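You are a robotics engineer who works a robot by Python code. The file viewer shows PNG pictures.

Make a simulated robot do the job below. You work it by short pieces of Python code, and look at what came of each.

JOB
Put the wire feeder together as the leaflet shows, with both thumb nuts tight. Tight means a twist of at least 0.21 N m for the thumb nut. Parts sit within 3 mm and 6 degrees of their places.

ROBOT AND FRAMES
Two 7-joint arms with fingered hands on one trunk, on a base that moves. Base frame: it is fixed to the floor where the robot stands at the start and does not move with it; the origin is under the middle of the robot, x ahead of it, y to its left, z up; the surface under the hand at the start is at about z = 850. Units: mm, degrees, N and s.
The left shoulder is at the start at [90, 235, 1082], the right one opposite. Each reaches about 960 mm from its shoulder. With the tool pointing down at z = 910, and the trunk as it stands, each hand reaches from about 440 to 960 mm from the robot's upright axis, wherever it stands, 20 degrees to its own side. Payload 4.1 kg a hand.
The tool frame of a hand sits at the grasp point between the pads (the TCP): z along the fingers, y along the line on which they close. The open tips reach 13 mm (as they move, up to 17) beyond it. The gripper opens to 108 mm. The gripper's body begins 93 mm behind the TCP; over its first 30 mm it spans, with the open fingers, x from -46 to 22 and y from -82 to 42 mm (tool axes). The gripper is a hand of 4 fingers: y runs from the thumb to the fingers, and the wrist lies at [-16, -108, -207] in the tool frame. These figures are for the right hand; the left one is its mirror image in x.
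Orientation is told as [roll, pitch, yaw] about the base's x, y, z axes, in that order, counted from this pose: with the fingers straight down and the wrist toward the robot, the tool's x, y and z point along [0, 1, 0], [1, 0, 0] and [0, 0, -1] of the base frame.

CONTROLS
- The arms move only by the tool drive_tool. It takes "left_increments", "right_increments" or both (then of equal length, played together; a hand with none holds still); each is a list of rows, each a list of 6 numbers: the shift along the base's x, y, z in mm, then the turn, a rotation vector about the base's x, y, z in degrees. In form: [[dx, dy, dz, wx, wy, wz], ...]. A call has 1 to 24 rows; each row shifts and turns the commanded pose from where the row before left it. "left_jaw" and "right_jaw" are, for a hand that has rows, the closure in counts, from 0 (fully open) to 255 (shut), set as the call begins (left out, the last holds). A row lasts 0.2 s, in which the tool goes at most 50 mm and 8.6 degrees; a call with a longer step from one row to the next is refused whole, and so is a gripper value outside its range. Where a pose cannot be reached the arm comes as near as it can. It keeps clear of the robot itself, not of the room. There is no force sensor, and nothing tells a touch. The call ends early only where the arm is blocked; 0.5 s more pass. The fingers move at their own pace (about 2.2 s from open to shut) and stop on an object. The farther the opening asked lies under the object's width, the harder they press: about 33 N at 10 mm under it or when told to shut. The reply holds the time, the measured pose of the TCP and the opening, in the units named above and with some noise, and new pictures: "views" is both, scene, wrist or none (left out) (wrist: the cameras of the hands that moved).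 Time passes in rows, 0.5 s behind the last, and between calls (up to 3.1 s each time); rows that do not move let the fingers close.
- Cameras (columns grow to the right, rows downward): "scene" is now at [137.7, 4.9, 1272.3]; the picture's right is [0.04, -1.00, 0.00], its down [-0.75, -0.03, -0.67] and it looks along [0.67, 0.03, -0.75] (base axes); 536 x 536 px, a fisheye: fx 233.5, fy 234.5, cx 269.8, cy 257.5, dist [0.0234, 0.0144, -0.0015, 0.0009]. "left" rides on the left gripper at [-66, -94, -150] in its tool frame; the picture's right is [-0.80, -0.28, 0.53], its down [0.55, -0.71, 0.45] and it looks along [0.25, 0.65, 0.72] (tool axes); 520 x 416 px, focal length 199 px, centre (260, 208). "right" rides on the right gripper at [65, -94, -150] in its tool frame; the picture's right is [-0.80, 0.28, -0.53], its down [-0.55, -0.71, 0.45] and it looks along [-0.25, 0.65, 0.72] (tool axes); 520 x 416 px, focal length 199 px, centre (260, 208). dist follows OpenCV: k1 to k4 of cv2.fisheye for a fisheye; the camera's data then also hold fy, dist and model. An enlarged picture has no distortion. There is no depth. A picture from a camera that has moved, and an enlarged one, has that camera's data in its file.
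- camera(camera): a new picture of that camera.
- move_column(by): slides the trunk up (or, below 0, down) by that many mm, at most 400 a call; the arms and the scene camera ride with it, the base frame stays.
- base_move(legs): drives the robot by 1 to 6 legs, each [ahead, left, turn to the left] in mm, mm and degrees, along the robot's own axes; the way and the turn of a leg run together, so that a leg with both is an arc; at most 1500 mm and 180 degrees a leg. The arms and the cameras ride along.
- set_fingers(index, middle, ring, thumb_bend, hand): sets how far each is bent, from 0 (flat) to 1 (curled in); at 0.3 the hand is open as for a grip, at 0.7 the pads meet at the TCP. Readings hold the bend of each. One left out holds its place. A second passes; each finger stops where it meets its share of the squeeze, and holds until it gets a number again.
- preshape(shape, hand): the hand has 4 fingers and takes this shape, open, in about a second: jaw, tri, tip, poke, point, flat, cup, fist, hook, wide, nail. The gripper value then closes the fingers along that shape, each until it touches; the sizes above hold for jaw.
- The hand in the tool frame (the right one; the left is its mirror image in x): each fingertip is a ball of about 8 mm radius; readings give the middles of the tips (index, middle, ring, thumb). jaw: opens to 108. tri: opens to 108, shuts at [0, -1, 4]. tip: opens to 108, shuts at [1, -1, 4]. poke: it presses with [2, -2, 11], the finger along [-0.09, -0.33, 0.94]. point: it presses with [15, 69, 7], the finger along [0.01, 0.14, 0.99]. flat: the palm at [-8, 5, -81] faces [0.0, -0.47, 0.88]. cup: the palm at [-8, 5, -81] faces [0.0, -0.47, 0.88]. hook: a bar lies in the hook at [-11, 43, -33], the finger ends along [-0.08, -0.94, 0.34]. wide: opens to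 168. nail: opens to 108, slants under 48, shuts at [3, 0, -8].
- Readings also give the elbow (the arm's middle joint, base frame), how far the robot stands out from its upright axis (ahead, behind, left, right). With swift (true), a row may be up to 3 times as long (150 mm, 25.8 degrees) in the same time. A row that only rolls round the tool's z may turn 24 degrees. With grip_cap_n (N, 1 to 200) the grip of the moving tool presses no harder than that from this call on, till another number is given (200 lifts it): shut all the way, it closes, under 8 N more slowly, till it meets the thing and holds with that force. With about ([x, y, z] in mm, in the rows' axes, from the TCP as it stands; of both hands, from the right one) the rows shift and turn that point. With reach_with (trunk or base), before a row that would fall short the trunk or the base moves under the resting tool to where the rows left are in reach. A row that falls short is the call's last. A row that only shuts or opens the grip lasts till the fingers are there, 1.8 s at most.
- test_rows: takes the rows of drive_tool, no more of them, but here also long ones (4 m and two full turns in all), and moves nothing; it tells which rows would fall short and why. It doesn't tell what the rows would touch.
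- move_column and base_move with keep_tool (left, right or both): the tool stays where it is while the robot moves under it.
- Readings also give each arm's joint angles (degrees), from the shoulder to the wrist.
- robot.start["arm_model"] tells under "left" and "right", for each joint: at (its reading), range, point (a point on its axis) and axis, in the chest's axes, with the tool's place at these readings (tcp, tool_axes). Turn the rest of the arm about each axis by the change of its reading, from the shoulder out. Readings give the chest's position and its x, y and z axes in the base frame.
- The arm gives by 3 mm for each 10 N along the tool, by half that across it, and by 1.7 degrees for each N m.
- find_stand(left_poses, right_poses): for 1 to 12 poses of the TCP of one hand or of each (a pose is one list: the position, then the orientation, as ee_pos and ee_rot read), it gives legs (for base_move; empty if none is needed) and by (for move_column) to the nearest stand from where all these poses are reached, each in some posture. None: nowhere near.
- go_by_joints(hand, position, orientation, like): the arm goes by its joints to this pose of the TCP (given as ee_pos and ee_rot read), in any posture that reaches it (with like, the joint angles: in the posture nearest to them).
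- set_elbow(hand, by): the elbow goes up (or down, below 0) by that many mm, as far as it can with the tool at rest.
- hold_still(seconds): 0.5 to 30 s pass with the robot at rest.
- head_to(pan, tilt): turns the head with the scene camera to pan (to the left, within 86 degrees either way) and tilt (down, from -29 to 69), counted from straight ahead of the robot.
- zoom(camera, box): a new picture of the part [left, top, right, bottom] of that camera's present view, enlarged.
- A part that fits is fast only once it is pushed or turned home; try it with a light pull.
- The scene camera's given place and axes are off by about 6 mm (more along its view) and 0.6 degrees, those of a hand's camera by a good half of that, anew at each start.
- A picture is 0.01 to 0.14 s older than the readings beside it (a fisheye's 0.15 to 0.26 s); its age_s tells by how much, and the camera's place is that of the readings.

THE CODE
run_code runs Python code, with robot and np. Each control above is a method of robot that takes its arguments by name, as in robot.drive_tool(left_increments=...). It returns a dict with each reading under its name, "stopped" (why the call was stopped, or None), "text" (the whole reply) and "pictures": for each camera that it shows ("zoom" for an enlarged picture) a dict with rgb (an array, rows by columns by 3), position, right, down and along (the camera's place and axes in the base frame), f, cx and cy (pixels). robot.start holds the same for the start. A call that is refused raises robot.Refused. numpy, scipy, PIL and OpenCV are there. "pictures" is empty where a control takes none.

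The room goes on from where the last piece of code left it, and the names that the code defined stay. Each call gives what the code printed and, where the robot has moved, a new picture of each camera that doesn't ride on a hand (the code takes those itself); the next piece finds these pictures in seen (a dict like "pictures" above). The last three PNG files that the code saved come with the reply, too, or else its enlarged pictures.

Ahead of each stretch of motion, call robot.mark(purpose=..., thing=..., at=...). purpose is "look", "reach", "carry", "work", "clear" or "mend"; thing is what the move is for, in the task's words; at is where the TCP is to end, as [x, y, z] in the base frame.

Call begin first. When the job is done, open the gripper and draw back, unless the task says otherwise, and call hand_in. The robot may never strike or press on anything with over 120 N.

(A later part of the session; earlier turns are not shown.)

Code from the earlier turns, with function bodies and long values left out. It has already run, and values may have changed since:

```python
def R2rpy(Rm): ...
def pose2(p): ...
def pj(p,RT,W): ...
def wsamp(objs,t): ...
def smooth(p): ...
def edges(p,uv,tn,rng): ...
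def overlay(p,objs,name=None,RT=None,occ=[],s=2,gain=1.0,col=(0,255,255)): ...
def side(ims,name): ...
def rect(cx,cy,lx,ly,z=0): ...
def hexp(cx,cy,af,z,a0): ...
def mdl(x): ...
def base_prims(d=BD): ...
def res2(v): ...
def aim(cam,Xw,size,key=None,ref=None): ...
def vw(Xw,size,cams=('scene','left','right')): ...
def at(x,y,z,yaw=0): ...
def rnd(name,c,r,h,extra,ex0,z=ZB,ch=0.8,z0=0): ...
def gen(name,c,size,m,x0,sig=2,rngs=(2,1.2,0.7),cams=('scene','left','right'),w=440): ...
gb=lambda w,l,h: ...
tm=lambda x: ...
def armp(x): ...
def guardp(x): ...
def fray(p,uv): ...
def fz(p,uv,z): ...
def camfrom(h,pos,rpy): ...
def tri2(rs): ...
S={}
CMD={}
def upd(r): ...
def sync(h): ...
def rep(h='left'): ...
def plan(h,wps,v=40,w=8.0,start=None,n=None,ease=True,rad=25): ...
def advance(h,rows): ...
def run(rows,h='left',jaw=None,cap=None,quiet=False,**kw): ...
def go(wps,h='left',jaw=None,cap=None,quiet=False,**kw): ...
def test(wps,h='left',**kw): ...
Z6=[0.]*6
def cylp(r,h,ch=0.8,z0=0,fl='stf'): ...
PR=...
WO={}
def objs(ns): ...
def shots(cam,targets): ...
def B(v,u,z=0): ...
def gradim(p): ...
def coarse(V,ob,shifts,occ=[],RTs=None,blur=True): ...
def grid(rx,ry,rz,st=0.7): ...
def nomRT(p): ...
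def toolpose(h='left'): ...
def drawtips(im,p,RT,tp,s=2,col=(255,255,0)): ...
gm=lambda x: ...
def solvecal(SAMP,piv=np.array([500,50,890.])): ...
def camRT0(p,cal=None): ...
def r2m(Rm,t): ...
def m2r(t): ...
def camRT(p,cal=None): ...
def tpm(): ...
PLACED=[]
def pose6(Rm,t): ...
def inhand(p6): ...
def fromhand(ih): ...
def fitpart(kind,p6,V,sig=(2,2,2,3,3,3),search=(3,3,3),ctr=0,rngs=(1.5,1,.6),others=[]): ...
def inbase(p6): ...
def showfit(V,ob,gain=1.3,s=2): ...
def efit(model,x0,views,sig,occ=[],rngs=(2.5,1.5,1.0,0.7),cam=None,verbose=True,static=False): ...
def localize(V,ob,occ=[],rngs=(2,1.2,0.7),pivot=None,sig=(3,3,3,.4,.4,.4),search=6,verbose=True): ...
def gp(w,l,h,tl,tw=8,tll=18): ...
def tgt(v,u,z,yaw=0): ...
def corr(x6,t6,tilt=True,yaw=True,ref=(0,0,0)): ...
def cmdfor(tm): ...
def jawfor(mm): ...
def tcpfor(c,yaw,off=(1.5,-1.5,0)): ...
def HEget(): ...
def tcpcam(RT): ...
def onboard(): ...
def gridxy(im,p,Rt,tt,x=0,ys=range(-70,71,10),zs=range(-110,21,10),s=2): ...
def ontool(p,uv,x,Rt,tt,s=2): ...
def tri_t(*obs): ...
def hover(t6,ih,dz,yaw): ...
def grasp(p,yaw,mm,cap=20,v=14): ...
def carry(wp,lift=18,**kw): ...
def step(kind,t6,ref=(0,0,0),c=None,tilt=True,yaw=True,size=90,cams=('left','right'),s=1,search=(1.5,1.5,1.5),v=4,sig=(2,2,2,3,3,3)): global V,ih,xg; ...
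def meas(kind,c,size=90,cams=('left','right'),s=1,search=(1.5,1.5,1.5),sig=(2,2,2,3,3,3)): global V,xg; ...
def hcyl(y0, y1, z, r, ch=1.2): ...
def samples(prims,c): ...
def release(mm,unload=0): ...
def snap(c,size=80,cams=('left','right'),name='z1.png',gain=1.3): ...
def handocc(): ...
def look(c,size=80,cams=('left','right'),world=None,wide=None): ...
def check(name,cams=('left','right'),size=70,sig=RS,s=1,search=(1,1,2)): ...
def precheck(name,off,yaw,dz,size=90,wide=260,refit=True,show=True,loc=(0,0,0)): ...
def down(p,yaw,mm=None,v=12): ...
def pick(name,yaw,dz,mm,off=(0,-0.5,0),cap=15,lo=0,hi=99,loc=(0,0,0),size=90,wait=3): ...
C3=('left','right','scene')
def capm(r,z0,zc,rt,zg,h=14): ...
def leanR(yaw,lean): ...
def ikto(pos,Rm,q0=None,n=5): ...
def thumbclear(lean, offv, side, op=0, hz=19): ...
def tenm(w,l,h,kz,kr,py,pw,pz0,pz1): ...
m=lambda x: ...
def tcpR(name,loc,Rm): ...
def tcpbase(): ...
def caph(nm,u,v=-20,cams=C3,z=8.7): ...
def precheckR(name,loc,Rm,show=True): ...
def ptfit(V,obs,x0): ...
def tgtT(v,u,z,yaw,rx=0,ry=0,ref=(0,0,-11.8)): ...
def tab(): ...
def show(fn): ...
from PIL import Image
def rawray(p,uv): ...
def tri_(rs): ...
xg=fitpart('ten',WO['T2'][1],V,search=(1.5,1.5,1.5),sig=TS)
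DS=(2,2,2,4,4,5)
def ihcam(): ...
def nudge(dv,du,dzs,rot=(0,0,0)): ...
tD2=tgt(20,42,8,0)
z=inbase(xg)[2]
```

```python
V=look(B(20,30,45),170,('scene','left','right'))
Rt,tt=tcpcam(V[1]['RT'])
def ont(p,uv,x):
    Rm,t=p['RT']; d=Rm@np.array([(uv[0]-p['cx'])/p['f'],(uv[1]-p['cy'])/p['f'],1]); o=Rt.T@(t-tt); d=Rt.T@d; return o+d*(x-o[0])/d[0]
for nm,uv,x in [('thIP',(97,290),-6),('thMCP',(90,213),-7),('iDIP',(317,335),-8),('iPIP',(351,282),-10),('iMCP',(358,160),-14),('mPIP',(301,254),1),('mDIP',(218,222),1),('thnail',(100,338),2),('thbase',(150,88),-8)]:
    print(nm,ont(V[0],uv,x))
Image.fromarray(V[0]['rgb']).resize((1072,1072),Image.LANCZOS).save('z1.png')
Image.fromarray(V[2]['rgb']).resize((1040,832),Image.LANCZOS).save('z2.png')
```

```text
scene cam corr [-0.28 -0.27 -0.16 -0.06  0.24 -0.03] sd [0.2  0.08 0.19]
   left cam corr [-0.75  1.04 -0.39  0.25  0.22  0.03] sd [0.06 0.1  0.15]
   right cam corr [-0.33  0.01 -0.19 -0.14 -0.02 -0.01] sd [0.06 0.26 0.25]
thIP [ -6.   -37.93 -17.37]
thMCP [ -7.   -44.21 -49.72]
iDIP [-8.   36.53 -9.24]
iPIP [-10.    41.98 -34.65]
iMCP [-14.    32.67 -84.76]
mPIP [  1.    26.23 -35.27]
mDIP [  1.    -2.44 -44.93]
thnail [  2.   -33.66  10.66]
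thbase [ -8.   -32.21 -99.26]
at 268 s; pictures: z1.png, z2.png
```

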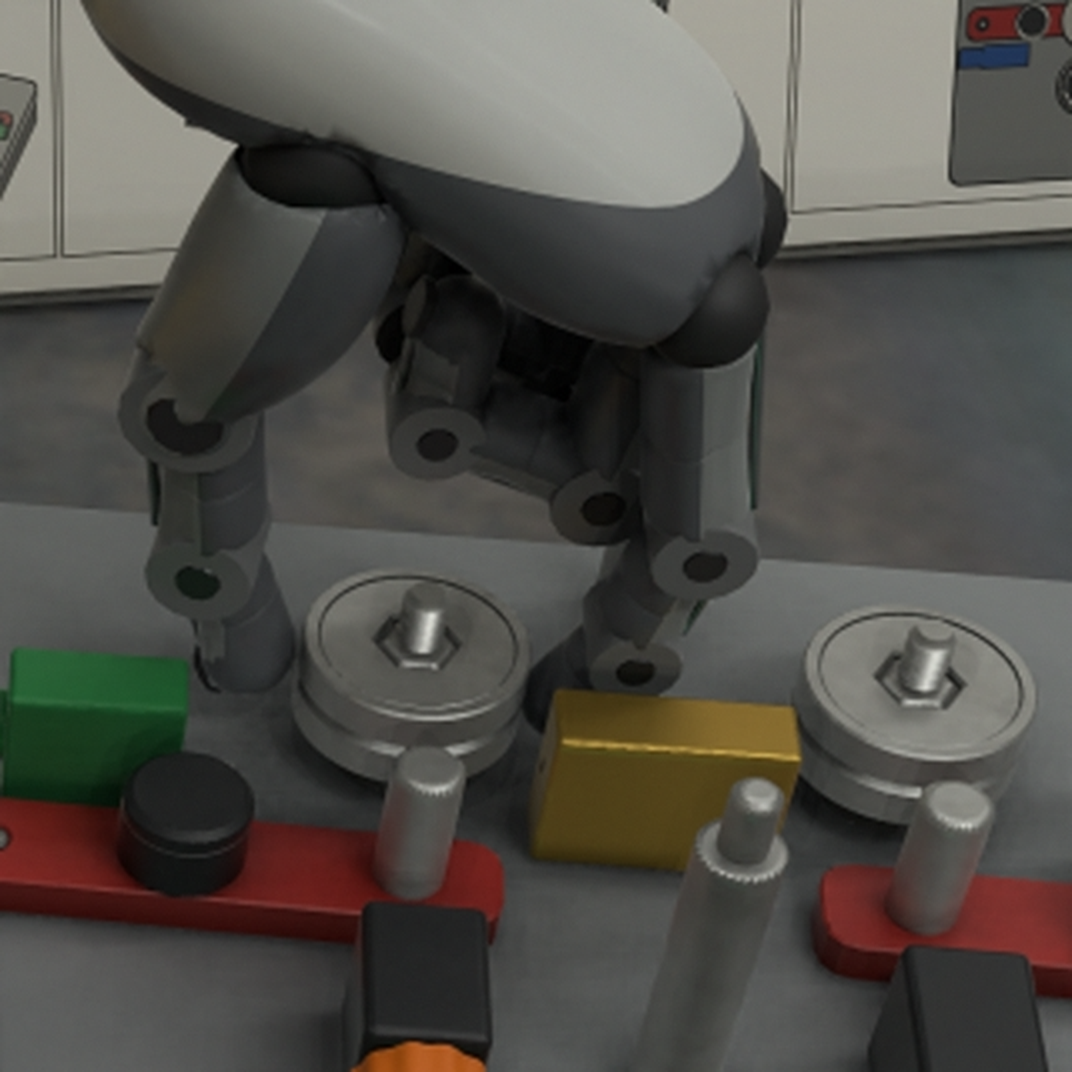

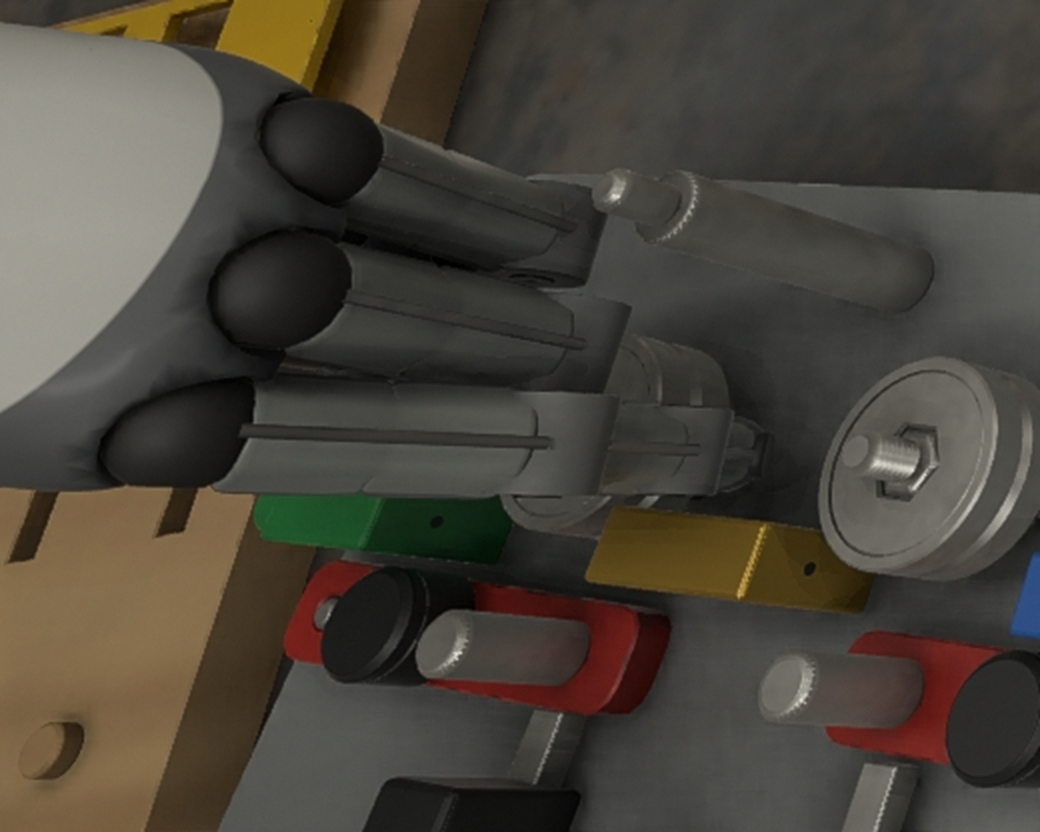

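```python
def handsph(h):
    ch=[[((0,h,4),8),((-1,12+0.77*h,-9.5),9),((-2,32+.31*h,-35),10),((-8,33,-85),12)],
        [((0,h+1.5,12),3),((0,h,4),7)],[((2,-h-1.5,11.5),3),((2,-h,3),7)],
        [((2,-h,3),8),((3,-(15+.72*h),-17.5),10),((3,-(26+.57*h),-50),13),((5,-32,-99),19)],
        [((10,33,-85),11),((9,26,-35),9.5),((9,-2,-45),9)],[((30,30,-88),11),((27,22,-40),9.5),((27,-4,-50),9)]]
    o=[]
    for c in ch:
        for (a,ra),(b,rb) in zip(c,c[1:]):
            for f in np.linspace(0,1,9): o.append([*(np.array(a)*(1-f)+np.array(b)*f),ra*(1-f)+rb*f])
    return np.array(o)
OB={'postN':('c',-58,0,7,58),'pinN':('c',-58,0,4,68),'postF':('c',58,0,7,58),'pinF':('c',58,0,4,68),'brass':('b',-7,7,-20,20,28),'green':('b',-7,7,81,111,28),'blue':('b',-7,7,-111,-81,28),
    'cKL':('c',-20,80,11,22),'cKR':('c',-20,-80,11,23.4),'T1':('b',-74,-44,-51.5,-32.5,25.5),'T2':('b',-74,-44,32.5,51.5,25.5),'dR':('c',20,-42,19.6,24),'dL':('c',20,42,19.6,24),
    'thR':('c',20,-42,4,35),'thL':('c',20,42,4,35),'aL':('b',-31,-10,26,122,8),'aR':('b',-30,-9,-122,-26,8),'pL':('c',-20.9,42,6,32.5),'pR':('c',-19.3,-42,6,32.5)}
def clear(tcp,Rm,h,skip=(),extra={}):
    Hs=handsph(h); W=tcp+Hs[:,:3]@Rm.T; best=(99,'')
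    for k,o in {**OB,**extra}.items():
        if k in skip: continue
        if o[0]=='c': hd=np.maximum(np.hypot(W[:,0]-o[1],W[:,1]-o[2])-o[3],0)
        else: hd=np.hypot(np.maximum(np.maximum(o[1]-W[:,0],W[:,0]-o[2]),0),np.maximum(np.maximum(o[3]-W[:,1],W[:,1]-o[4]),0))
        d=(np.hypot(hd,np.maximum(W[:,2]-o[-1],0))-Hs[:,3]).min()
        if d<best[0]: best=(round(d,1),k)
    return best
for nm,ctr in (('L',(-20.9,42.1)),('R',(-19.3,-42))):
    out=[]
    for yaw in range(-180,100,5):
        for lean in (-20,-15,-10,-5,0,5,10,15,20):
            Rm=leanR(yaw,lean); tcp=np.array([*ctr,8+12.5])-Rm@np.array([1,0,3.5])
            a=clear(tcp,Rm,26); b=clear(tcp,Rm,29.5); out.append((min(a[0],b[0]),yaw,lean,a,b))
    out.sort(reverse=True); print(nm); 
    for o in out[:14]: print('  ',o)
    for l in (0,5,10,-5,-10): print('  best at lean',l,[o for o in out if o[2]==l][0])
```

```text
L
   (np.float64(2.8), -125, -15, (np.float64(3.0), 'dL'), (np.float64(2.8), 'postN'))
   (np.float64(2.6), 55, 15, (np.float64(2.6), 'aL'), (np.float64(2.9), 'postN'))
   (np.float64(2.3), 55, 20, (np.float64(2.3), 'aL'), (np.float64(2.9), 'cKL'))
   (np.float64(2.3), -125, -20, (np.float64(2.3), 'dL'), (np.float64(3.0), 'dL'))
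   (np.float64(2.0), -130, 20, (np.float64(2.0), 'T2'), (np.float64(3.2), 'green'))
   (np.float64(1.9), -130, 15, (np.float64(2.4), 'T2'), (np.float64(1.9), 'postN'))
   (np.float64(1.5), 50, -20, (np.float64(1.5), 'T2'), (np.float64(2.6), 'postN'))
   (np.float64(0.8), 55, 10, (np.float64(2.6), 'postN'), (np.float64(0.8), 'postN'))
   (np.float64(0.7), -125, -10, (np.float64(1.6), 'postN'), (np.float64(0.7), 'postN'))
   (np.float64(0.6), 50, -15, (np.float64(2.0), 'T2'), (np.float64(0.6), 'postN'))
   (np.float64(0.6), -120, -5, (np.float64(1.4), 'cKL'), (np.float64(0.6), 'cKL'))
   (np.float64(0.6), -120, -10, (np.float64(1.6), 'cKL'), (np.float64(0.6), 'cKL'))
   (np.float64(0.6), -120, -15, (np.float64(1.6), 'cKL'), (np.float64(0.6), 'cKL'))
   (np.float64(0.6), -120, -20, (np.float64(1.6), 'cKL'), (np.float64(0.6), 'cKL'))
  best at lean 0 (np.float64(-0.7), -135, 0, (np.float64(-0.1), 'dL'), (np.float64(-0.7), 'postN'))
  best at lean 5 (np.float64(0.5), 60, 5, (np.float64(1.3), 'cKL'), (np.float64(0.5), 'cKL'))
  best at lean 10 (np.float64(0.8), 55, 10, (np.float64(2.6), 'postN'), (np.float64(0.8), 'postN'))
  best at lean -5 (np.float64(0.6), -120, -5, (np.float64(1.4), 'cKL'), (np.float64(0.6), 'cKL'))
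  best at lean -10 (np.float64(0.7), -125, -10, (np.float64(1.6), 'postN'), (np.float64(0.7), 'postN'))
R
   (np.float64(2.5), -50, -15, (np.float64(2.5), 'dR'), (np.float64(3.0), 'dR'))
   (np.float64(2.3), -55, -10, (np.float64(2.5), 'aR'), (np.float64(2.3), 'cKR'))
   (np.float64(2.3), -55, -15, (np.float64(2.4), 'aR'), (np.float64(2.3), 'cKR'))
   (np.float64(2.3), -55, -20, (np.float64(2.4), 'aR'), (np.float64(2.3), 'cKR'))
   (np.float64(2.1), -55, -5, (np.float64(2.3), 'cKR'), (np.float64(2.1), 'cKR'))
   (np.float64(1.9), -50, -10, (np.float64(2.9), 'dR'), (np.float64(1.9), 'postN'))
   (np.float64(1.9), -50, -20, (np.float64(1.9), 'dR'), (np.float64(2.5), 'dR'))
   (np.float64(1.1), -45, 15, (np.float64(1.1), 'dR'), (np.float64(1.1), 'dR'))
   (np.float64(1.0), -45, 20, (np.float64(1.0), 'dR'), (np.float64(1.0), 'dR'))
   (np.float64(0.6), -55, 0, (np.float64(1.9), 'cKR'), (np.float64(0.6), 'postN'))
   (np.float64(0.3), -50, 20, (np.float64(1.9), 'cKR'), (np.float64(0.3), 'blue'))
   (np.float64(0.3), -50, -5, (np.float64(2.2), 'postN'), (np.float64(0.3), 'postN'))
   (np.float64(0.1), -45, -15, (np.float64(0.1), 'dR'), (np.float64(0.3), 'dR'))
   (np.float64(-0.0), -45, 10, (np.float64(1.1), 'dR'), (np.float64(-0.0), 'postN'))
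  best at lean 0 (np.float64(0.6), -55, 0, (np.float64(1.9), 'cKR'), (np.float64(0.6), 'postN'))
  best at lean 5 (np.float64(-0.9), -55, 5, (np.float64(0.9), 'pinN'), (np.float64(-0.9), 'pinN'))
  best at lean 10 (np.float64(-0.0), -45, 10, (np.float64(1.1), 'dR'), (np.float64(-0.0), 'postN'))
  best at lean -5 (np.float64(2.1), -55, -5, (np.float64(2.3), 'cKR'), (np.float64(2.1), 'cKR'))
  best at lean -10 (np.float64(2.3), -55, -10, (np.float64(2.5), 'aR'), (np.float64(2.3), 'cKR'))
at 268 s; pictures: none, as the robot has not moved
```

```python
TP=np.array([1.2,-0.8,3.5])
RL=leanR(-129.6,-15); RR=leanR(-57.6,-12)
for nm,l,ys in (('prs0',-15,(-129.6,-115,-100)),('prs1',-12,(-100,-85,-70,-57.6))):
    for y in ys:
        Rm=leanR(y,l); print(nm,y,ikto(cmdfor(tcpR(nm,(0,0,12.5),Rm)),Rm,n=10))
print('L',ikto(cmdfor(B(-20.9,42.1,20.5)-RL@TP),RL,n=10),'R',ikto(cmdfor(B(-19.3,-42,20.5)-RR@TP),RR,n=10))
Rm=leanR(-115,-15); eT=R2rpy(Rm); pT=cmdfor(tcpR('prs0',(0,0,12.5),Rm)); print(eT,pT)
c=CMD['left'][0]; e0=R2rpy(CMD['left'][1])
wps=[(c+[0,8,72],e0),([480,90,985],(e0+eT)/2),(pT+[5,-15,65],eT),(pT+[0,0,27],eT)]
test(wps+[(pT,eT)])
```

```text
prs0 -129.6 28
prs0 -115 33
prs0 -100 31
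prs1 -100 28
prs1 -85 22
prs1 -70 16
prs1 -57.6 11
L 23 R 46
[ -15.    0. -115.] [403.78 206.19 884.88]
13 every row is in reach
left fingertips at the last pose, as now bent (base frame): [[388.0, 177.0, 883.0], [426.0, 198.0, 943.0], [444.0, 192.0, 946.0], [417.0, 232.0, 884.0]]
at 268 s; pictures: scene
```

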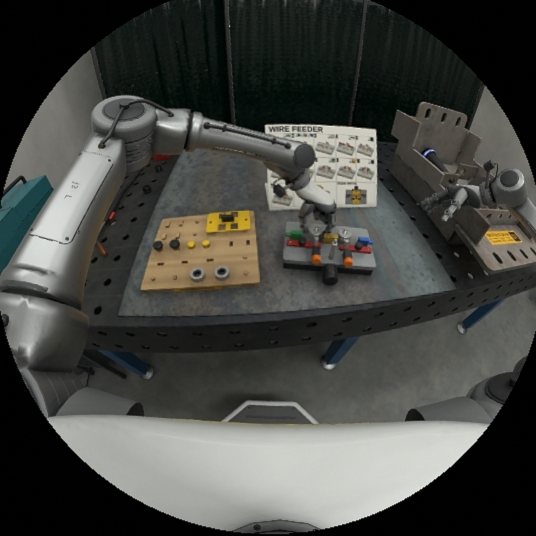

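```python
robot.mark(purpose='reach',thing='pressure roll',at=[float(x) for x in pT])
carry(wps,lift=22)
def precheckR(name,loc,Rm,show=True,size=90):
    p6=WO[name][1]; c=p6[:3]; V=shots('left',[(c+[0,0,12],size),(c,260)]); occ=handocc()
    x=localize(V,objs(onboard()),occ=occ,pivot=c,search=4,sig=(2,2,1.5,.25,.25,.25),rngs=(1.5,1,.6),verbose=False)
    Rt,tt=tcpcam(V[0]['RT']); print('   corr',x,'tcp by camera',tt,R2rpy(Rt),'by reading',tpm()[1])
    y=efit(lambda y:[(PR[WO[name][0]],pose2(p6+[y[0],y[1],0,0,0,y[2]]))],[0,0,0],V[:1],[1,1,1.5],occ=occ+objs(['board']),rngs=(1.2,.7)); print('   part shift',y)
    if show: side([overlay(p,objs(onboard()),s=1,occ=occ,gain=1.2) for p in V[:2]],'z1.png')
    tt[2]=0.6*tt[2]+0.4*(tpm()[1][2]-0.3)
    return tcpR(name,loc,Rm)+[y[0],y[1],0]-tt
print(precheckR('prs0',(0,0,12.5),Rm), S['left_opening'])
```

```text
rows 14
t=271.6 pos [400.5 206.1 914.7] rot [ -15.1   -0.2 -115.3] open 48.5 | off cmd [-3.28 -0.09  2.82] [-0.14  0.18 -0.3 ]
[[0.2, 32.9, 3.5], [10.0, -4.2, -50.0], [27.2, -8.5, -60.5], [3.0, -31.6, 3.2]]
   corr [-0.5   1.34 -1.59  0.19  0.07 -0.14] tcp by camera [403.39 207.95 911.98] [ -15.11    0.02 -115.23] by reading [403.36 205.76 912.12]
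   fit: ['45pts med 0.07']
   part shift [-0.06 -0.06 -0.  ]
[  2.19  -3.51 -28.13] 48.5
at 272 s; pictures: scene, z1.png
```

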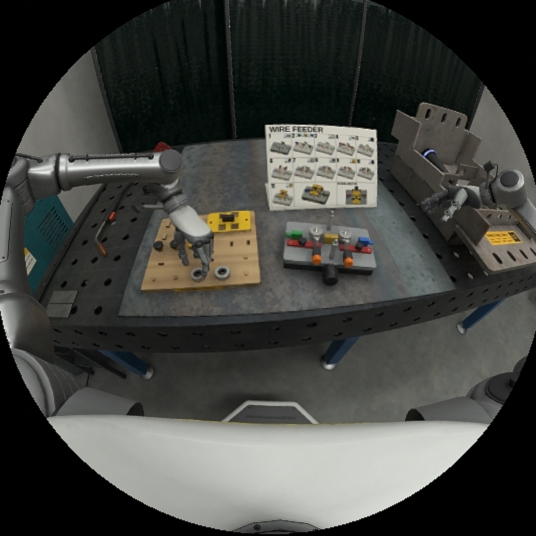

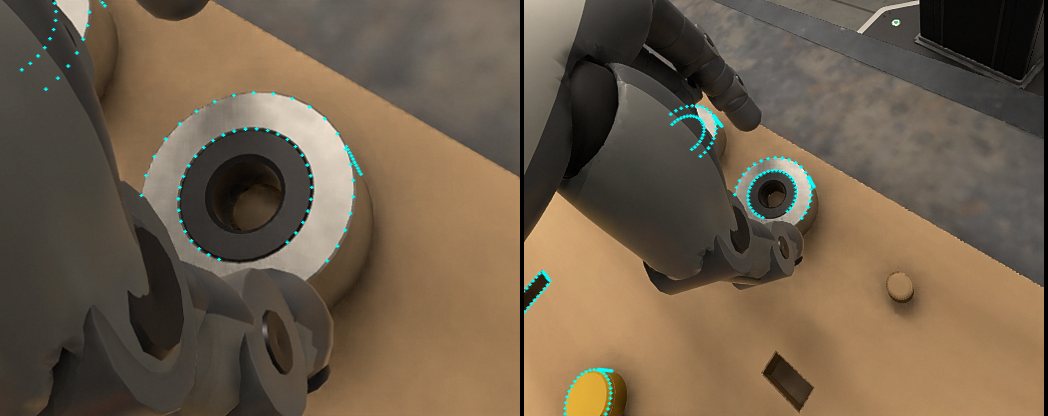

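```python
def pickR(name,Rm,loc,cap,lo,hi,mm=None,size=90):
    eT=R2rpy(Rm)
    if eT[2]>125: eT[2]-=360
    d=precheckR(name,loc,Rm,show=False,size=size); print('descent',d)
    down(CMD['left'][0]+d*[0.8,0.8,1]+[0,0,0.6],eT,mm)
    d=precheckR(name,loc,Rm,show=False,size=size); print('rest',d); d=np.clip(0.7*d,-1.5,1.5)
    run([[*map(float,d),0,0,0]]+[Z6]*3,jaw=255,cap=cap); print(S['left_fingertips'])
    snap(WO[name][1][:3]+[0,0,10],size=size,name='z3.png',cams=('left','scene'))
    assert lo<S['left_opening']<hi
    Rp,tp_=pose2(WO[name][1]); return (Rm.T@Rp,TP-Rm.T@Rp@np.array(loc,float))
ih=pickR('prs0',Rm,(0,0,12.5),15,30,41); print(ih)
```

```text
corr [-0.49  1.34 -1.6   0.2   0.05 -0.15] tcp by camera [403.39 207.94 911.97] [ -15.1     0.03 -115.24] by reading [403.36 205.76 912.12]
   fit: ['48pts med 0.09']
   part shift [-0.06 -0.05 -0.  ]
descent [  2.2   -3.49 -28.12]
t=273.5 pos [402.4 202.  887.3] rot [ -15.1   -0.1 -115.3] open 48.5 | off cmd [-3.14 -1.4   2.94] [-0.05  0.13 -0.3 ]
   corr [-0.37  1.31 -0.7   0.17 -0.03 -0.27] tcp by camera [405.23 204.08 883.92] [ -15.14    0.03 -115.28] by reading [405.28 201.7  884.71]
   fit: ['58pts med 0.09']
   part shift [-0.02 -0.07 -0.  ]
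rest [ 0.41  0.34 -0.33]
t=275.6 pos [402.5 202.1 887.3] rot [ -15.1   -0.1 -115.3] open 31.7 | off cmd [-3.32 -1.54  3.17] [-0.05  0.13 -0.3 ]
[[-0.6, 21.4, 3.0], [9.1, -2.4, -62.2], [26.7, -6.1, -69.8], [1.9, -26.5, 3.3]]
(array([[ 0.88, -0.41, -0.26],
       [-0.42, -0.91,  0.  ],
       [-0.23,  0.11, -0.97]]), array([ 4.44, -0.8 , 15.57]))
at 276 s; pictures: scene, z3.png
```

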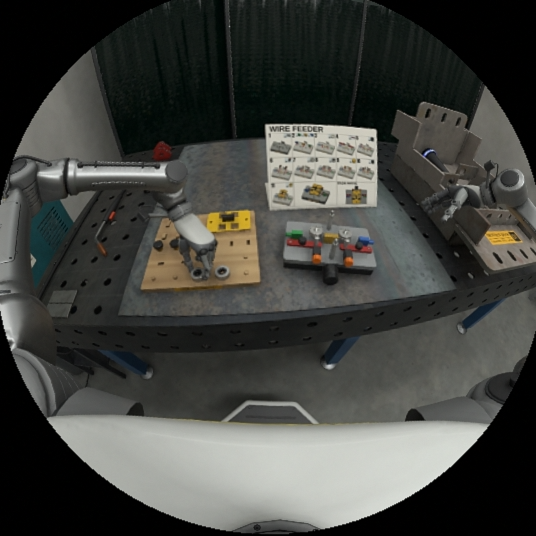

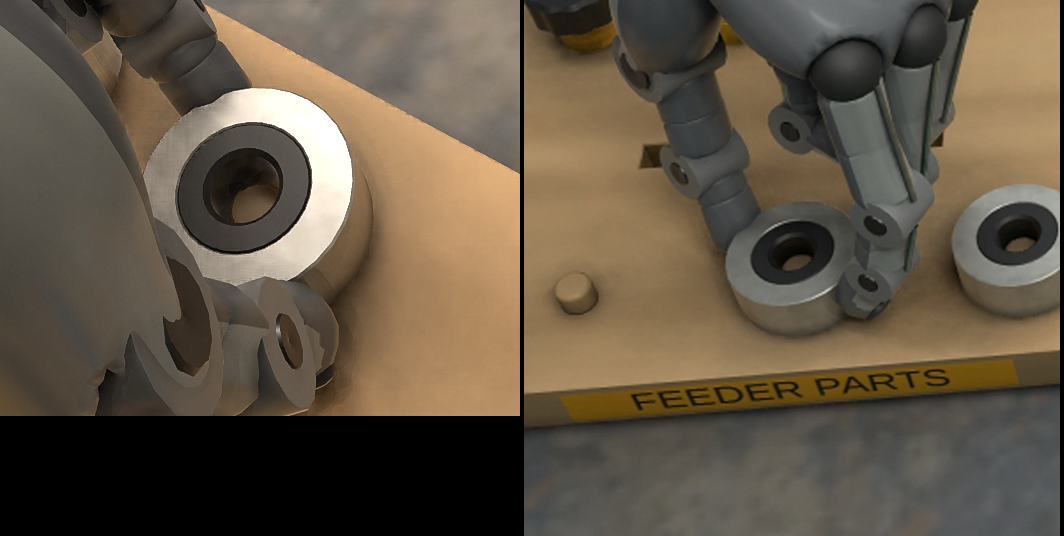

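```python
RLb=leanR(-125,-15)
for dz in (0,10,20,30,40,50): print(dz,clear(np.array([-20.9,42.1,20.5+dz])-RLb@TP,RLb,26))
WO.pop('prs0'); PR['prs']=PR['prs'][:2]+[('circ',0,0,16.1,7.1)]
eL=R2rpy(RL); ph=cmdfor(B(-19.5,43.5,20.5+33)-RL@TP)
robot.mark(purpose='carry',thing='pressure roll (left arm)',at=[float(x) for x in ph-[0,0,33]])
carry([([430,150,960],[-15,0,-120]),(ph+[0,50,32],eL),(ph+[0,2,22],eL),(ph,eL)],lift=18)
PS=(2,2,2,4,4,0.01)
meas('prs',B(-20,42,45),size=90,sig=PS,cams=C3,search=(2.5,2.5,2.5)); print(ihcam())
```

```text
0 (np.float64(2.7), 'aL')
10 (np.float64(4.5), 'postN')
20 (np.float64(6.5), 'postN')
30 (np.float64(9.0), 'postN')
40 (np.float64(11.9), 'pinN')
50 (np.float64(15.8), 'pinN')
rows 13
t=279.5 pos [ 498.4 -106.9  956.8] rot [ -15.     0.1 -129.6] open 32.2 | off cmd [-0.97 -1.73  2.56] [ 0.08 -0.06 -0.  ]
[[-0.6, 21.4, 3.0], [9.4, -2.7, -63.8], [27.0, -5.2, -71.5], [1.9, -26.5, 3.3]]
   left cam corr [ 0.67  0.65 -0.83  0.05  0.21 -0.05] sd [0.12 0.12 0.21]
   right cam corr [-0.49 -0.42  0.36 -0.2   0.02  0.07] sd [0.06 0.22 0.23]
   scene cam corr [-0.59 -0.08  0.17 -0.08  0.24 -0.05] sd [0.2  0.08 0.21]
   fit: ['81pts med 0.15', '30pts med 0.11', '41pts med 0.14']
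   sd [0.13 0.14 0.08 0.45 0.43 0.01]
in base [-20.53  46.12  42.04  -0.49  -0.98  -9.83] in hand [ 1.97 -2.55 16.27] was [ 4.44 -0.8  15.57]
(array([ 5.14, -0.74, 15.72]), array([ 1.78,  1.65, -0.12]))
at 279 s; pictures: scene, z1.png, z2.png, z3.png
```

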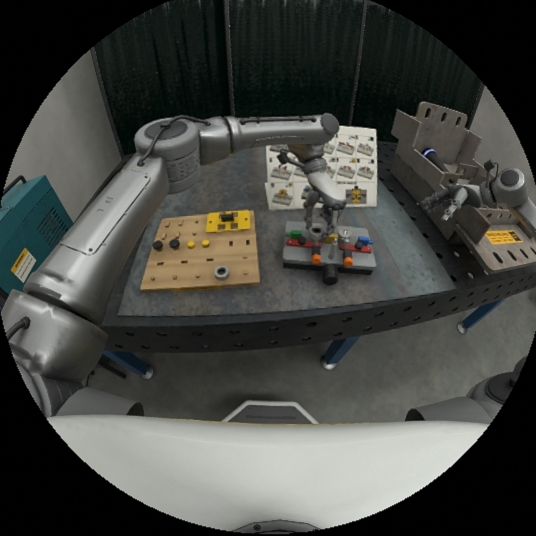

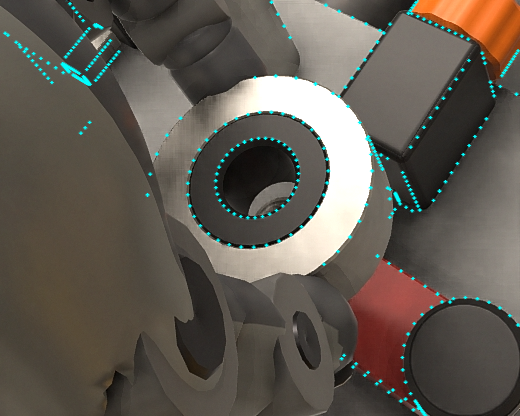

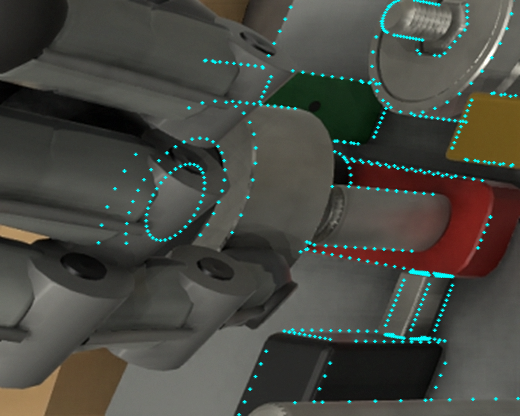

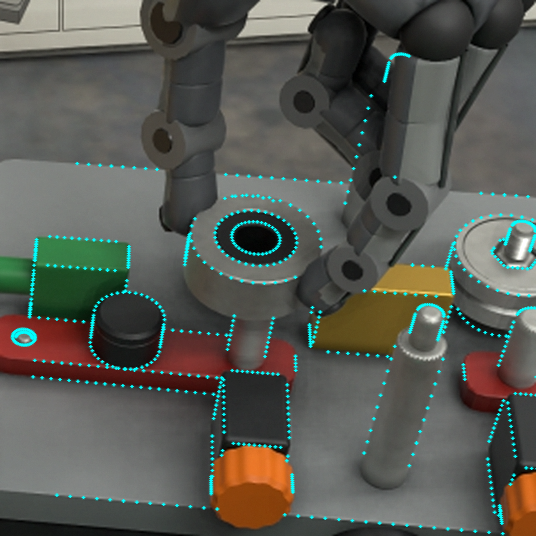

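```python
PR['prs'][2]=('circ',0,0,16.1,6.75)
ih=inhand(xg)
nudge(-0.3,-3.8,[-4,-3.3])
meas('prs',B(-20,42,38),size=80,sig=PS,cams=C3); print(ihcam())
```

```text
t=280.6 pos [ 496.4 -109.9  949.2] rot [ -14.9    0.1 -129.6] open 32.2 | off cmd [-2.37 -0.97  2.26] [ 0.01 -0.14 -0.  ]
   left cam corr [-1.22  0.29 -1.18  0.07  0.13 -0.06] sd [0.11 0.1  0.25]
   right cam corr [-0.56 -0.17  0.26 -0.16  0.02  0.06] sd [0.07 0.24 0.25]
   scene cam corr [-0.49  0.08  0.12 -0.09  0.25 -0.03] sd [0.19 0.07 0.2 ]
   fit: ['66pts med 0.13', '21pts med 0.19', '43pts med 0.13']
   sd [0.15 0.18 0.09 0.56 0.46 0.01]
in base [-21.75  41.58  35.17  -0.35  -1.36  -9.83] in hand [ 2.93 -1.71 15.24] was [ 1.97 -2.55 16.27]
(array([ 4.84, -1.15, 15.57]), array([0.67, 0.53, 0.1 ]))
at 281 s; pictures: scene, z1.png, z2.png, z3.png
```

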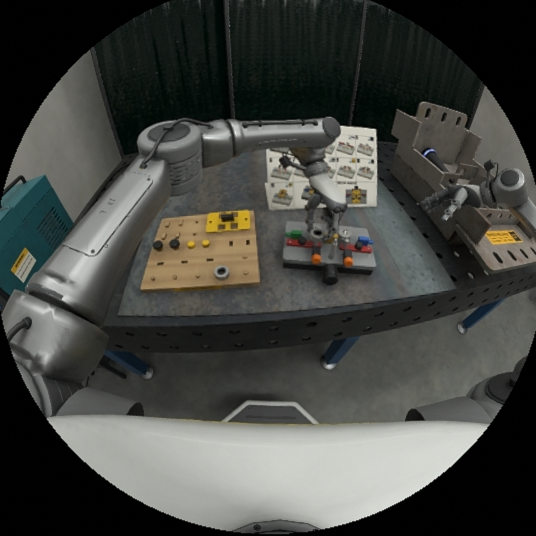

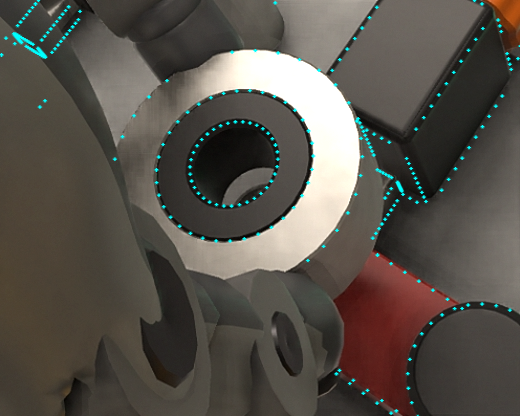

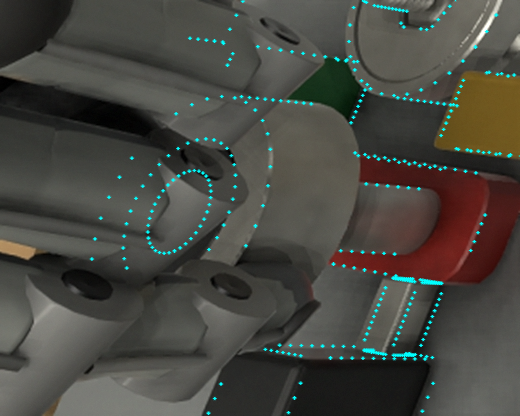

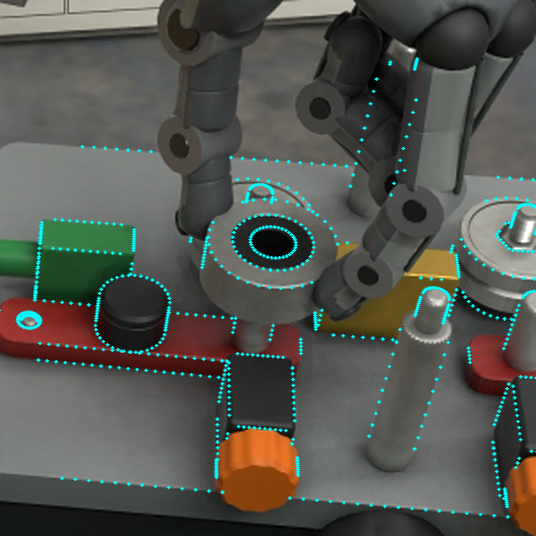

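```python
ih=inhand(xg)
nudge(0.9,0.5,[-0.8,-3,-4])
meas('prs',B(-20,42,32),size=80,sig=PS,cams=C3); print(ihcam())
```

```text
t=281.9 pos [ 498.2 -110.6  941.8] rot [ -14.9    0.  -129.6] open 32.6 | off cmd [-1.5  -2.09  2.66] [-0.06 -0.08 -0.  ]
   left cam corr [-0.1   0.51  0.11 -0.02  0.08 -0.03] sd [0.1  0.11 0.25]
   right cam corr [-0.48 -0.28  0.1  -0.16  0.01  0.06] sd [0.07 0.26 0.28]
   scene cam corr [-0.42 -0.15  0.04 -0.09  0.25 -0.03] sd [0.19 0.07 0.19]
   fit: ['78pts med 0.12', '15pts med 0.14', '48pts med 0.11']
   sd [0.14 0.16 0.1  0.51 0.44 0.01]
in base [-20.68  42.38  27.75  -0.35  -2.54  -9.82] in hand [ 1.58 -2.38 15.63] was [ 2.93 -1.71 15.24]
(array([ 4.47, -1.19, 14.98]), array([ 0.97,  0.67, -0.2 ]))
at 282 s; pictures: scene, z1.png, z2.png, z3.png
```

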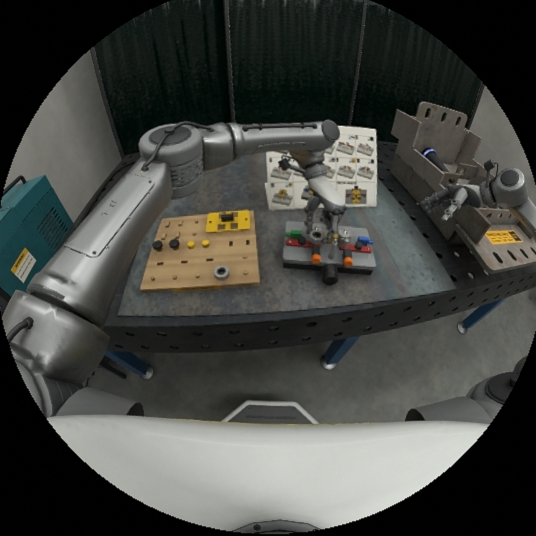

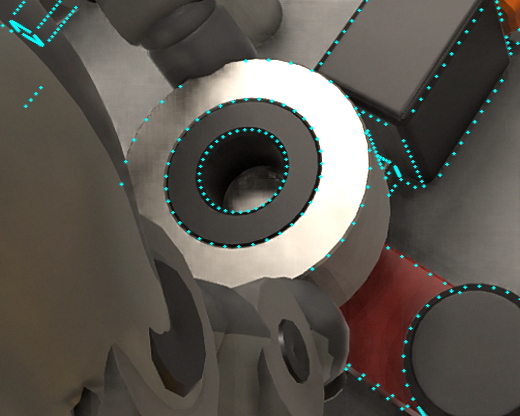

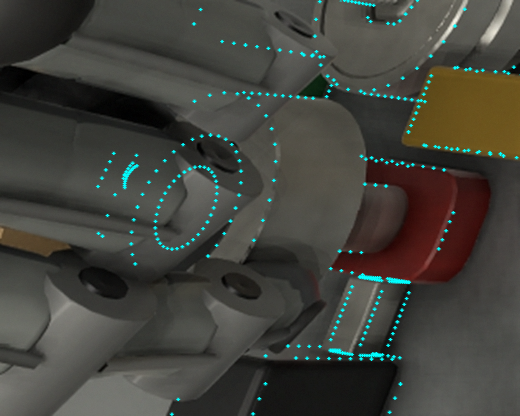

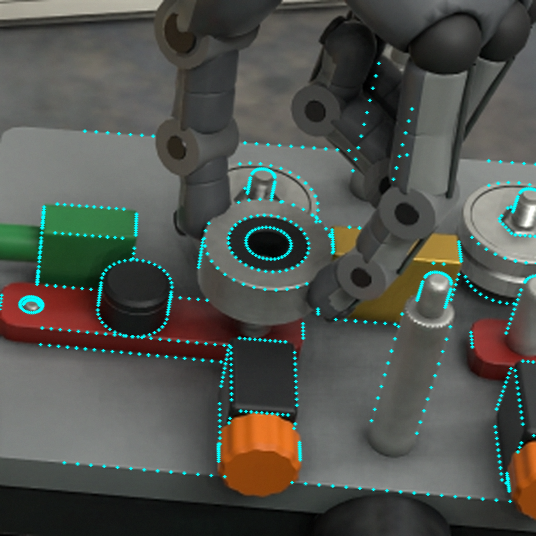

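```python
ih=inhand(xg)
nudge(0.1,-0.2,[-4,-5],rot=(0,1.0,0))
meas('prs',B(-20,42,25),size=80,sig=PS,cams=C3); print(ihcam())
z=inbase(xg)[2]
if z<20.5:
    ih=inhand(xg); r=z-8+0.8
    nudge(0,0,[-r*.35,-r*.4,-r*.25])
    meas('prs',B(-20,42,18),size=80,sig=PS,cams=C3); print(ihcam())
```

```text
t=283.0 pos [ 498.4 -109.3  932.6] rot [ -15.8   -0.7 -129.6] open 32.2 | off cmd [-1.39 -0.59  2.46] [-0.03  0.06 -0.  ]
   left cam corr [-1.35 -0.45 -1.59 -0.01  0.03 -0.02] sd [0.09 0.09 0.25]
   right cam corr [-0.44 -0.03 -0.12 -0.13 -0.05  0.05] sd [0.07 0.27 0.28]
   scene cam corr [-0.43 -0.27  0.   -0.07  0.23  0.01] sd [0.19 0.07 0.19]
   fit: ['76pts med 0.17', '10pts med 0.19', '48pts med 0.09']
   sd [0.16 0.16 0.12 0.53 0.5  0.01]
in base [-21.06  42.27  17.87  -0.53  -0.7   -9.82] in hand [ 2.42 -1.14 16.12] was [ 1.58 -2.38 15.63]
(array([ 4.37, -1.16, 15.16]), array([ 0.94,  0.74, -0.91]))
t=284.3 pos [ 497.4 -109.7  922.2] rot [ -15.8   -0.6 -129.6] open 33.1 | off cmd [-2.39 -0.99  2.73] [ 0.05 -0.   -0.  ]
   left cam corr [-0.43 -0.75  0.44  0.03  0.07 -0.05] sd [0.09 0.08 0.25]
   right cam corr [-0.42 -0.05 -0.06 -0.14 -0.02  0.08] sd [0.08 0.28 0.28]
   scene cam corr [-0.18 -0.17 -0.26 -0.08  0.24  0.01] sd [0.19 0.06 0.19]
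   fit: ['63pts med 0.11', '12pts med 0.21', '45pts med 0.11']
   sd [0.15 0.17 0.11 0.53 0.44 0.01]
in base [-21.24  42.19   8.49  -0.11  -0.26  -9.82] in hand [ 2.54 -1.87 15.02] was [ 2.42 -1.14 16.12]
(array([ 4.03, -1.67, 15.15]), array([0.67, 0.02, 0.27]))
at 284 s; pictures: scene, z1.png, z2.png, z3.png
```

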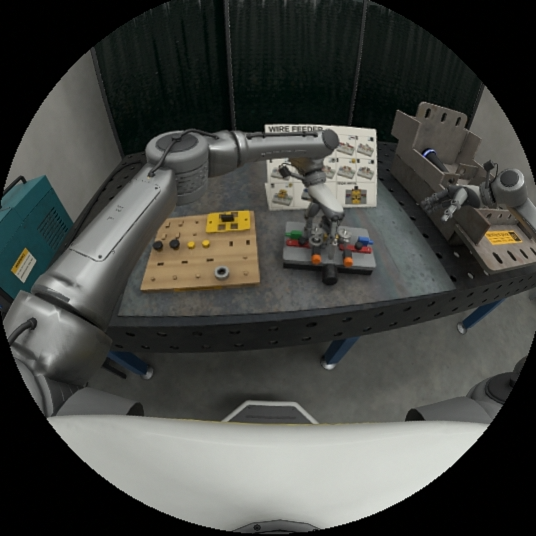

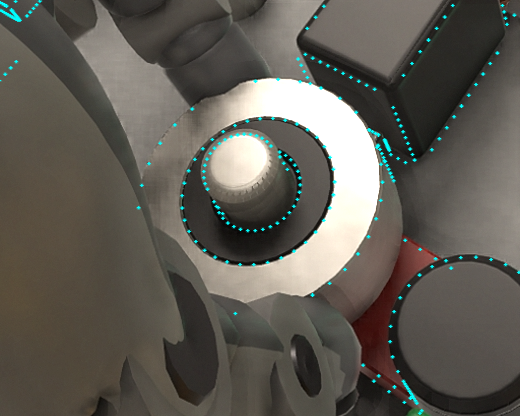

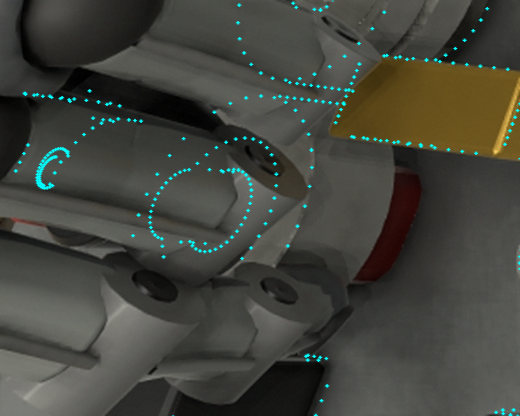

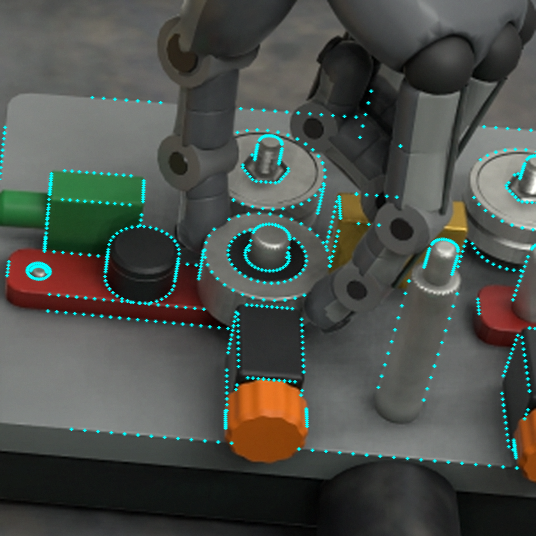

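```python
robot.mark(purpose='clear',thing='pressure roll (left arm)',at=[500,-105,990])
run([[0.8,1.0,0.6,0,0,0],Z6,Z6],jaw=jawfor(44),cap=200); print(S['left_fingertips'])
assert S['left_opening']>40
tP=tgt(-21,42.1,8,0); WO['prsL']=('prs',tP); PLACED.append('prsL')
Rm=leanR(-85,-12); eT=R2rpy(Rm); pT=cmdfor(tcpR('prs1',(0,0,12.5),Rm))
c=CMD['left'][0]; e0=R2rpy(CMD['left'][1])
robot.mark(purpose='reach',thing='pressure roll',at=[float(x) for x in pT])
wps=[(c+[0,5,62],e0),([455,40,980],(e0+eT)/2),(pT+[5,-15,62],eT),(pT+[0,0,27],eT)]
carry(wps,lift=24)
print(precheckR('prs1',(0,0,12.5),Rm), S['left_opening'])
```

```text
t=285.4 pos [ 499.1 -109.9  922.6] rot [ -15.8   -0.7 -129.6] open 41.8 | off cmd [-1.49 -2.19  2.53] [-0.03  0.06 -0.  ]
[[-0.6, 26.7, 5.0], [8.6, -1.9, -62.5], [26.5, -5.0, -69.7], [2.7, -31.0, 3.0]]
rows 12
t=288.9 pos [409.6 137.5 915.5] rot [-12.2   0.2 -85.1] open 43.6 | off cmd [-3.   -3.    3.56] [ 0.18  0.22 -0.1 ]
[[-0.1, 30.4, 4.7], [8.3, -3.8, -51.9], [27.4, -7.8, -59.5], [2.7, -31.0, 3.0]]
   corr [-0.25  1.43 -1.9  -0.   -0.1  -0.28] tcp by camera [412.36 138.68 911.15] [-12.18   0.16 -85.05] by reading [412.71 137.19 912.83]
   fit: ['80pts med 0.15']
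   part shift [ 0.08 -0.09 -0.  ]
[  2.42   0.06 -27.93] 43.6
at 289 s; pictures: scene, z1.png
```

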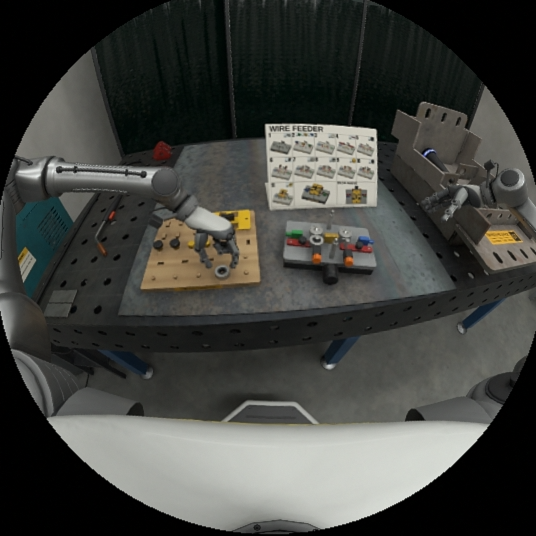

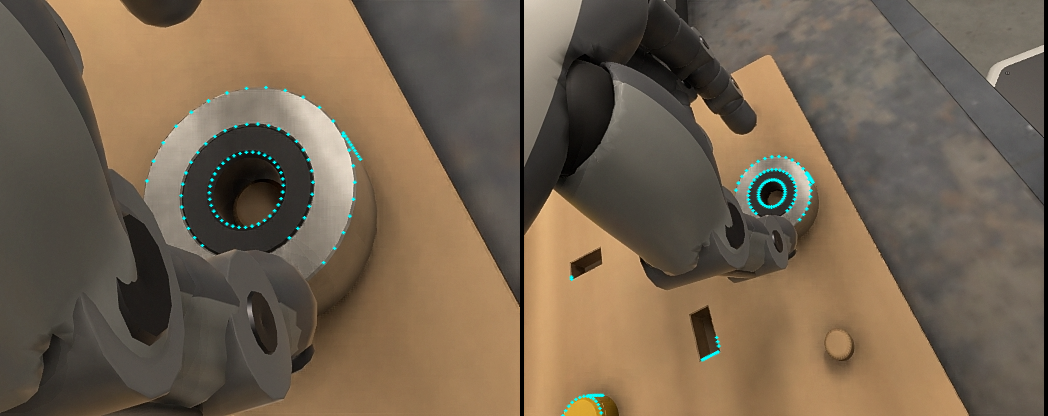

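```python
ih=pickR('prs1',Rm,(0,0,12.5),15,30,41,mm=49)
WO.pop('prs1'); ih=(ih[0],ih[1]+[-2,-1,0])
RRb=leanR(-53,-12)
for dz in (0,10,20,30,40,50): print(dz,clear(np.array([-19.3,-42,20.5+dz])-RRb@TP,RRb,26))
eR=R2rpy(RR); ph=cmdfor(B(-17.5,-44.5,20.5+33)-RR@TP)
robot.mark(purpose='carry',thing='pressure roll (right arm)',at=[float(x) for x in ph-[0,0,33]])
carry([([435,90,968],[-12,0,-80]),([500,-90,998],[-12,0,-64]),(ph+[2,6,43],eR),(ph,eR)],lift=18,rad=25)
meas('prs',B(-20,-42,45),size=90,sig=PS,cams=C3,search=(2.5,2.5,2.5)); print(ihcam())
```

```text
corr [-0.31  1.45 -1.81 -0.01 -0.09 -0.29] tcp by camera [412.31 138.7  911.24] [-12.19   0.16 -85.06] by reading [412.71 137.19 912.83]
   fit: ['80pts med 0.14']
   part shift [ 0.02 -0.1  -0.  ]
descent [  2.41   0.03 -27.98]
t=290.1 pos [413.2 139.7 887.4] rot [-12.2   0.2 -85. ] open 47.9 | off cmd [-1.32 -0.82  2.84] [0.18 0.22 0.  ]
   corr [-0.87  1.78 -0.61  0.04  0.01 -0.27] tcp by camera [414.56 140.27 884.1 ] [-12.21   0.14 -85.04] by reading [416.3  139.44 884.73]
   fit: ['88pts med 0.16']
   part shift [-0.01 -0.08 -0.  ]
rest [ 0.13 -1.52 -0.46]
t=291.4 pos [414.3 138.2 886.5] rot [-12.2   0.1 -85. ] open 33.6 | off cmd [-0.32 -1.25  2.27] [0.08 0.21 0.  ]
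[[-1.0, 23.1, 3.4], [9.0, -3.7, -55.3], [26.1, -6.6, -63.1], [1.8, -25.8, 3.5]]
0 (np.float64(3.2), 'aR')
10 (np.float64(5.3), 'cKR')
20 (np.float64(9.8), 'postN')
30 (np.float64(12.8), 'postN')
40 (np.float64(15.6), 'pinN')
50 (np.float64(19.2), 'pinN')
rows 14
t=294.7 pos [ 493.5 -193.6  956.3] rot [-11.7   0.1 -57.9] open 32.1 | off cmd [-1.29 -0.11  1.96] [ 0.24 -0.2  -0.3 ]
[[0.3, 23.6, 3.7], [9.2, -3.1, -63.1], [27.1, -4.9, -71.0], [1.8, -25.8, 3.5]]
   left cam corr [-2.05  0.   -0.52 -0.15  0.15 -0.07] sd [0.09 0.05 0.17]
   right cam corr [-0.51 -0.16  0.53 -0.27  0.01  0.01] sd [0.07 0.25 0.33]
   scene cam corr [ 0.14  0.06 -0.12 -0.08  0.24 -0.01] sd [0.17 0.07 0.17]
   fit: ['82pts med 0.10', '62pts med 0.08', '39pts med 0.11']
   sd [0.11 0.12 0.08 0.35 0.39 0.01]
in base [-19.92 -43.73  43.03   0.46  -0.56  31.87] in hand [ 1.52 -1.58 14.6 ] was [ 1.8  -1.8  15.73]
(array([ 3.49, -0.23, 15.05]), array([ 0.8 ,  0.04, -0.29]))
at 295 s; pictures: scene, z1.png, z2.png, z3.png
```

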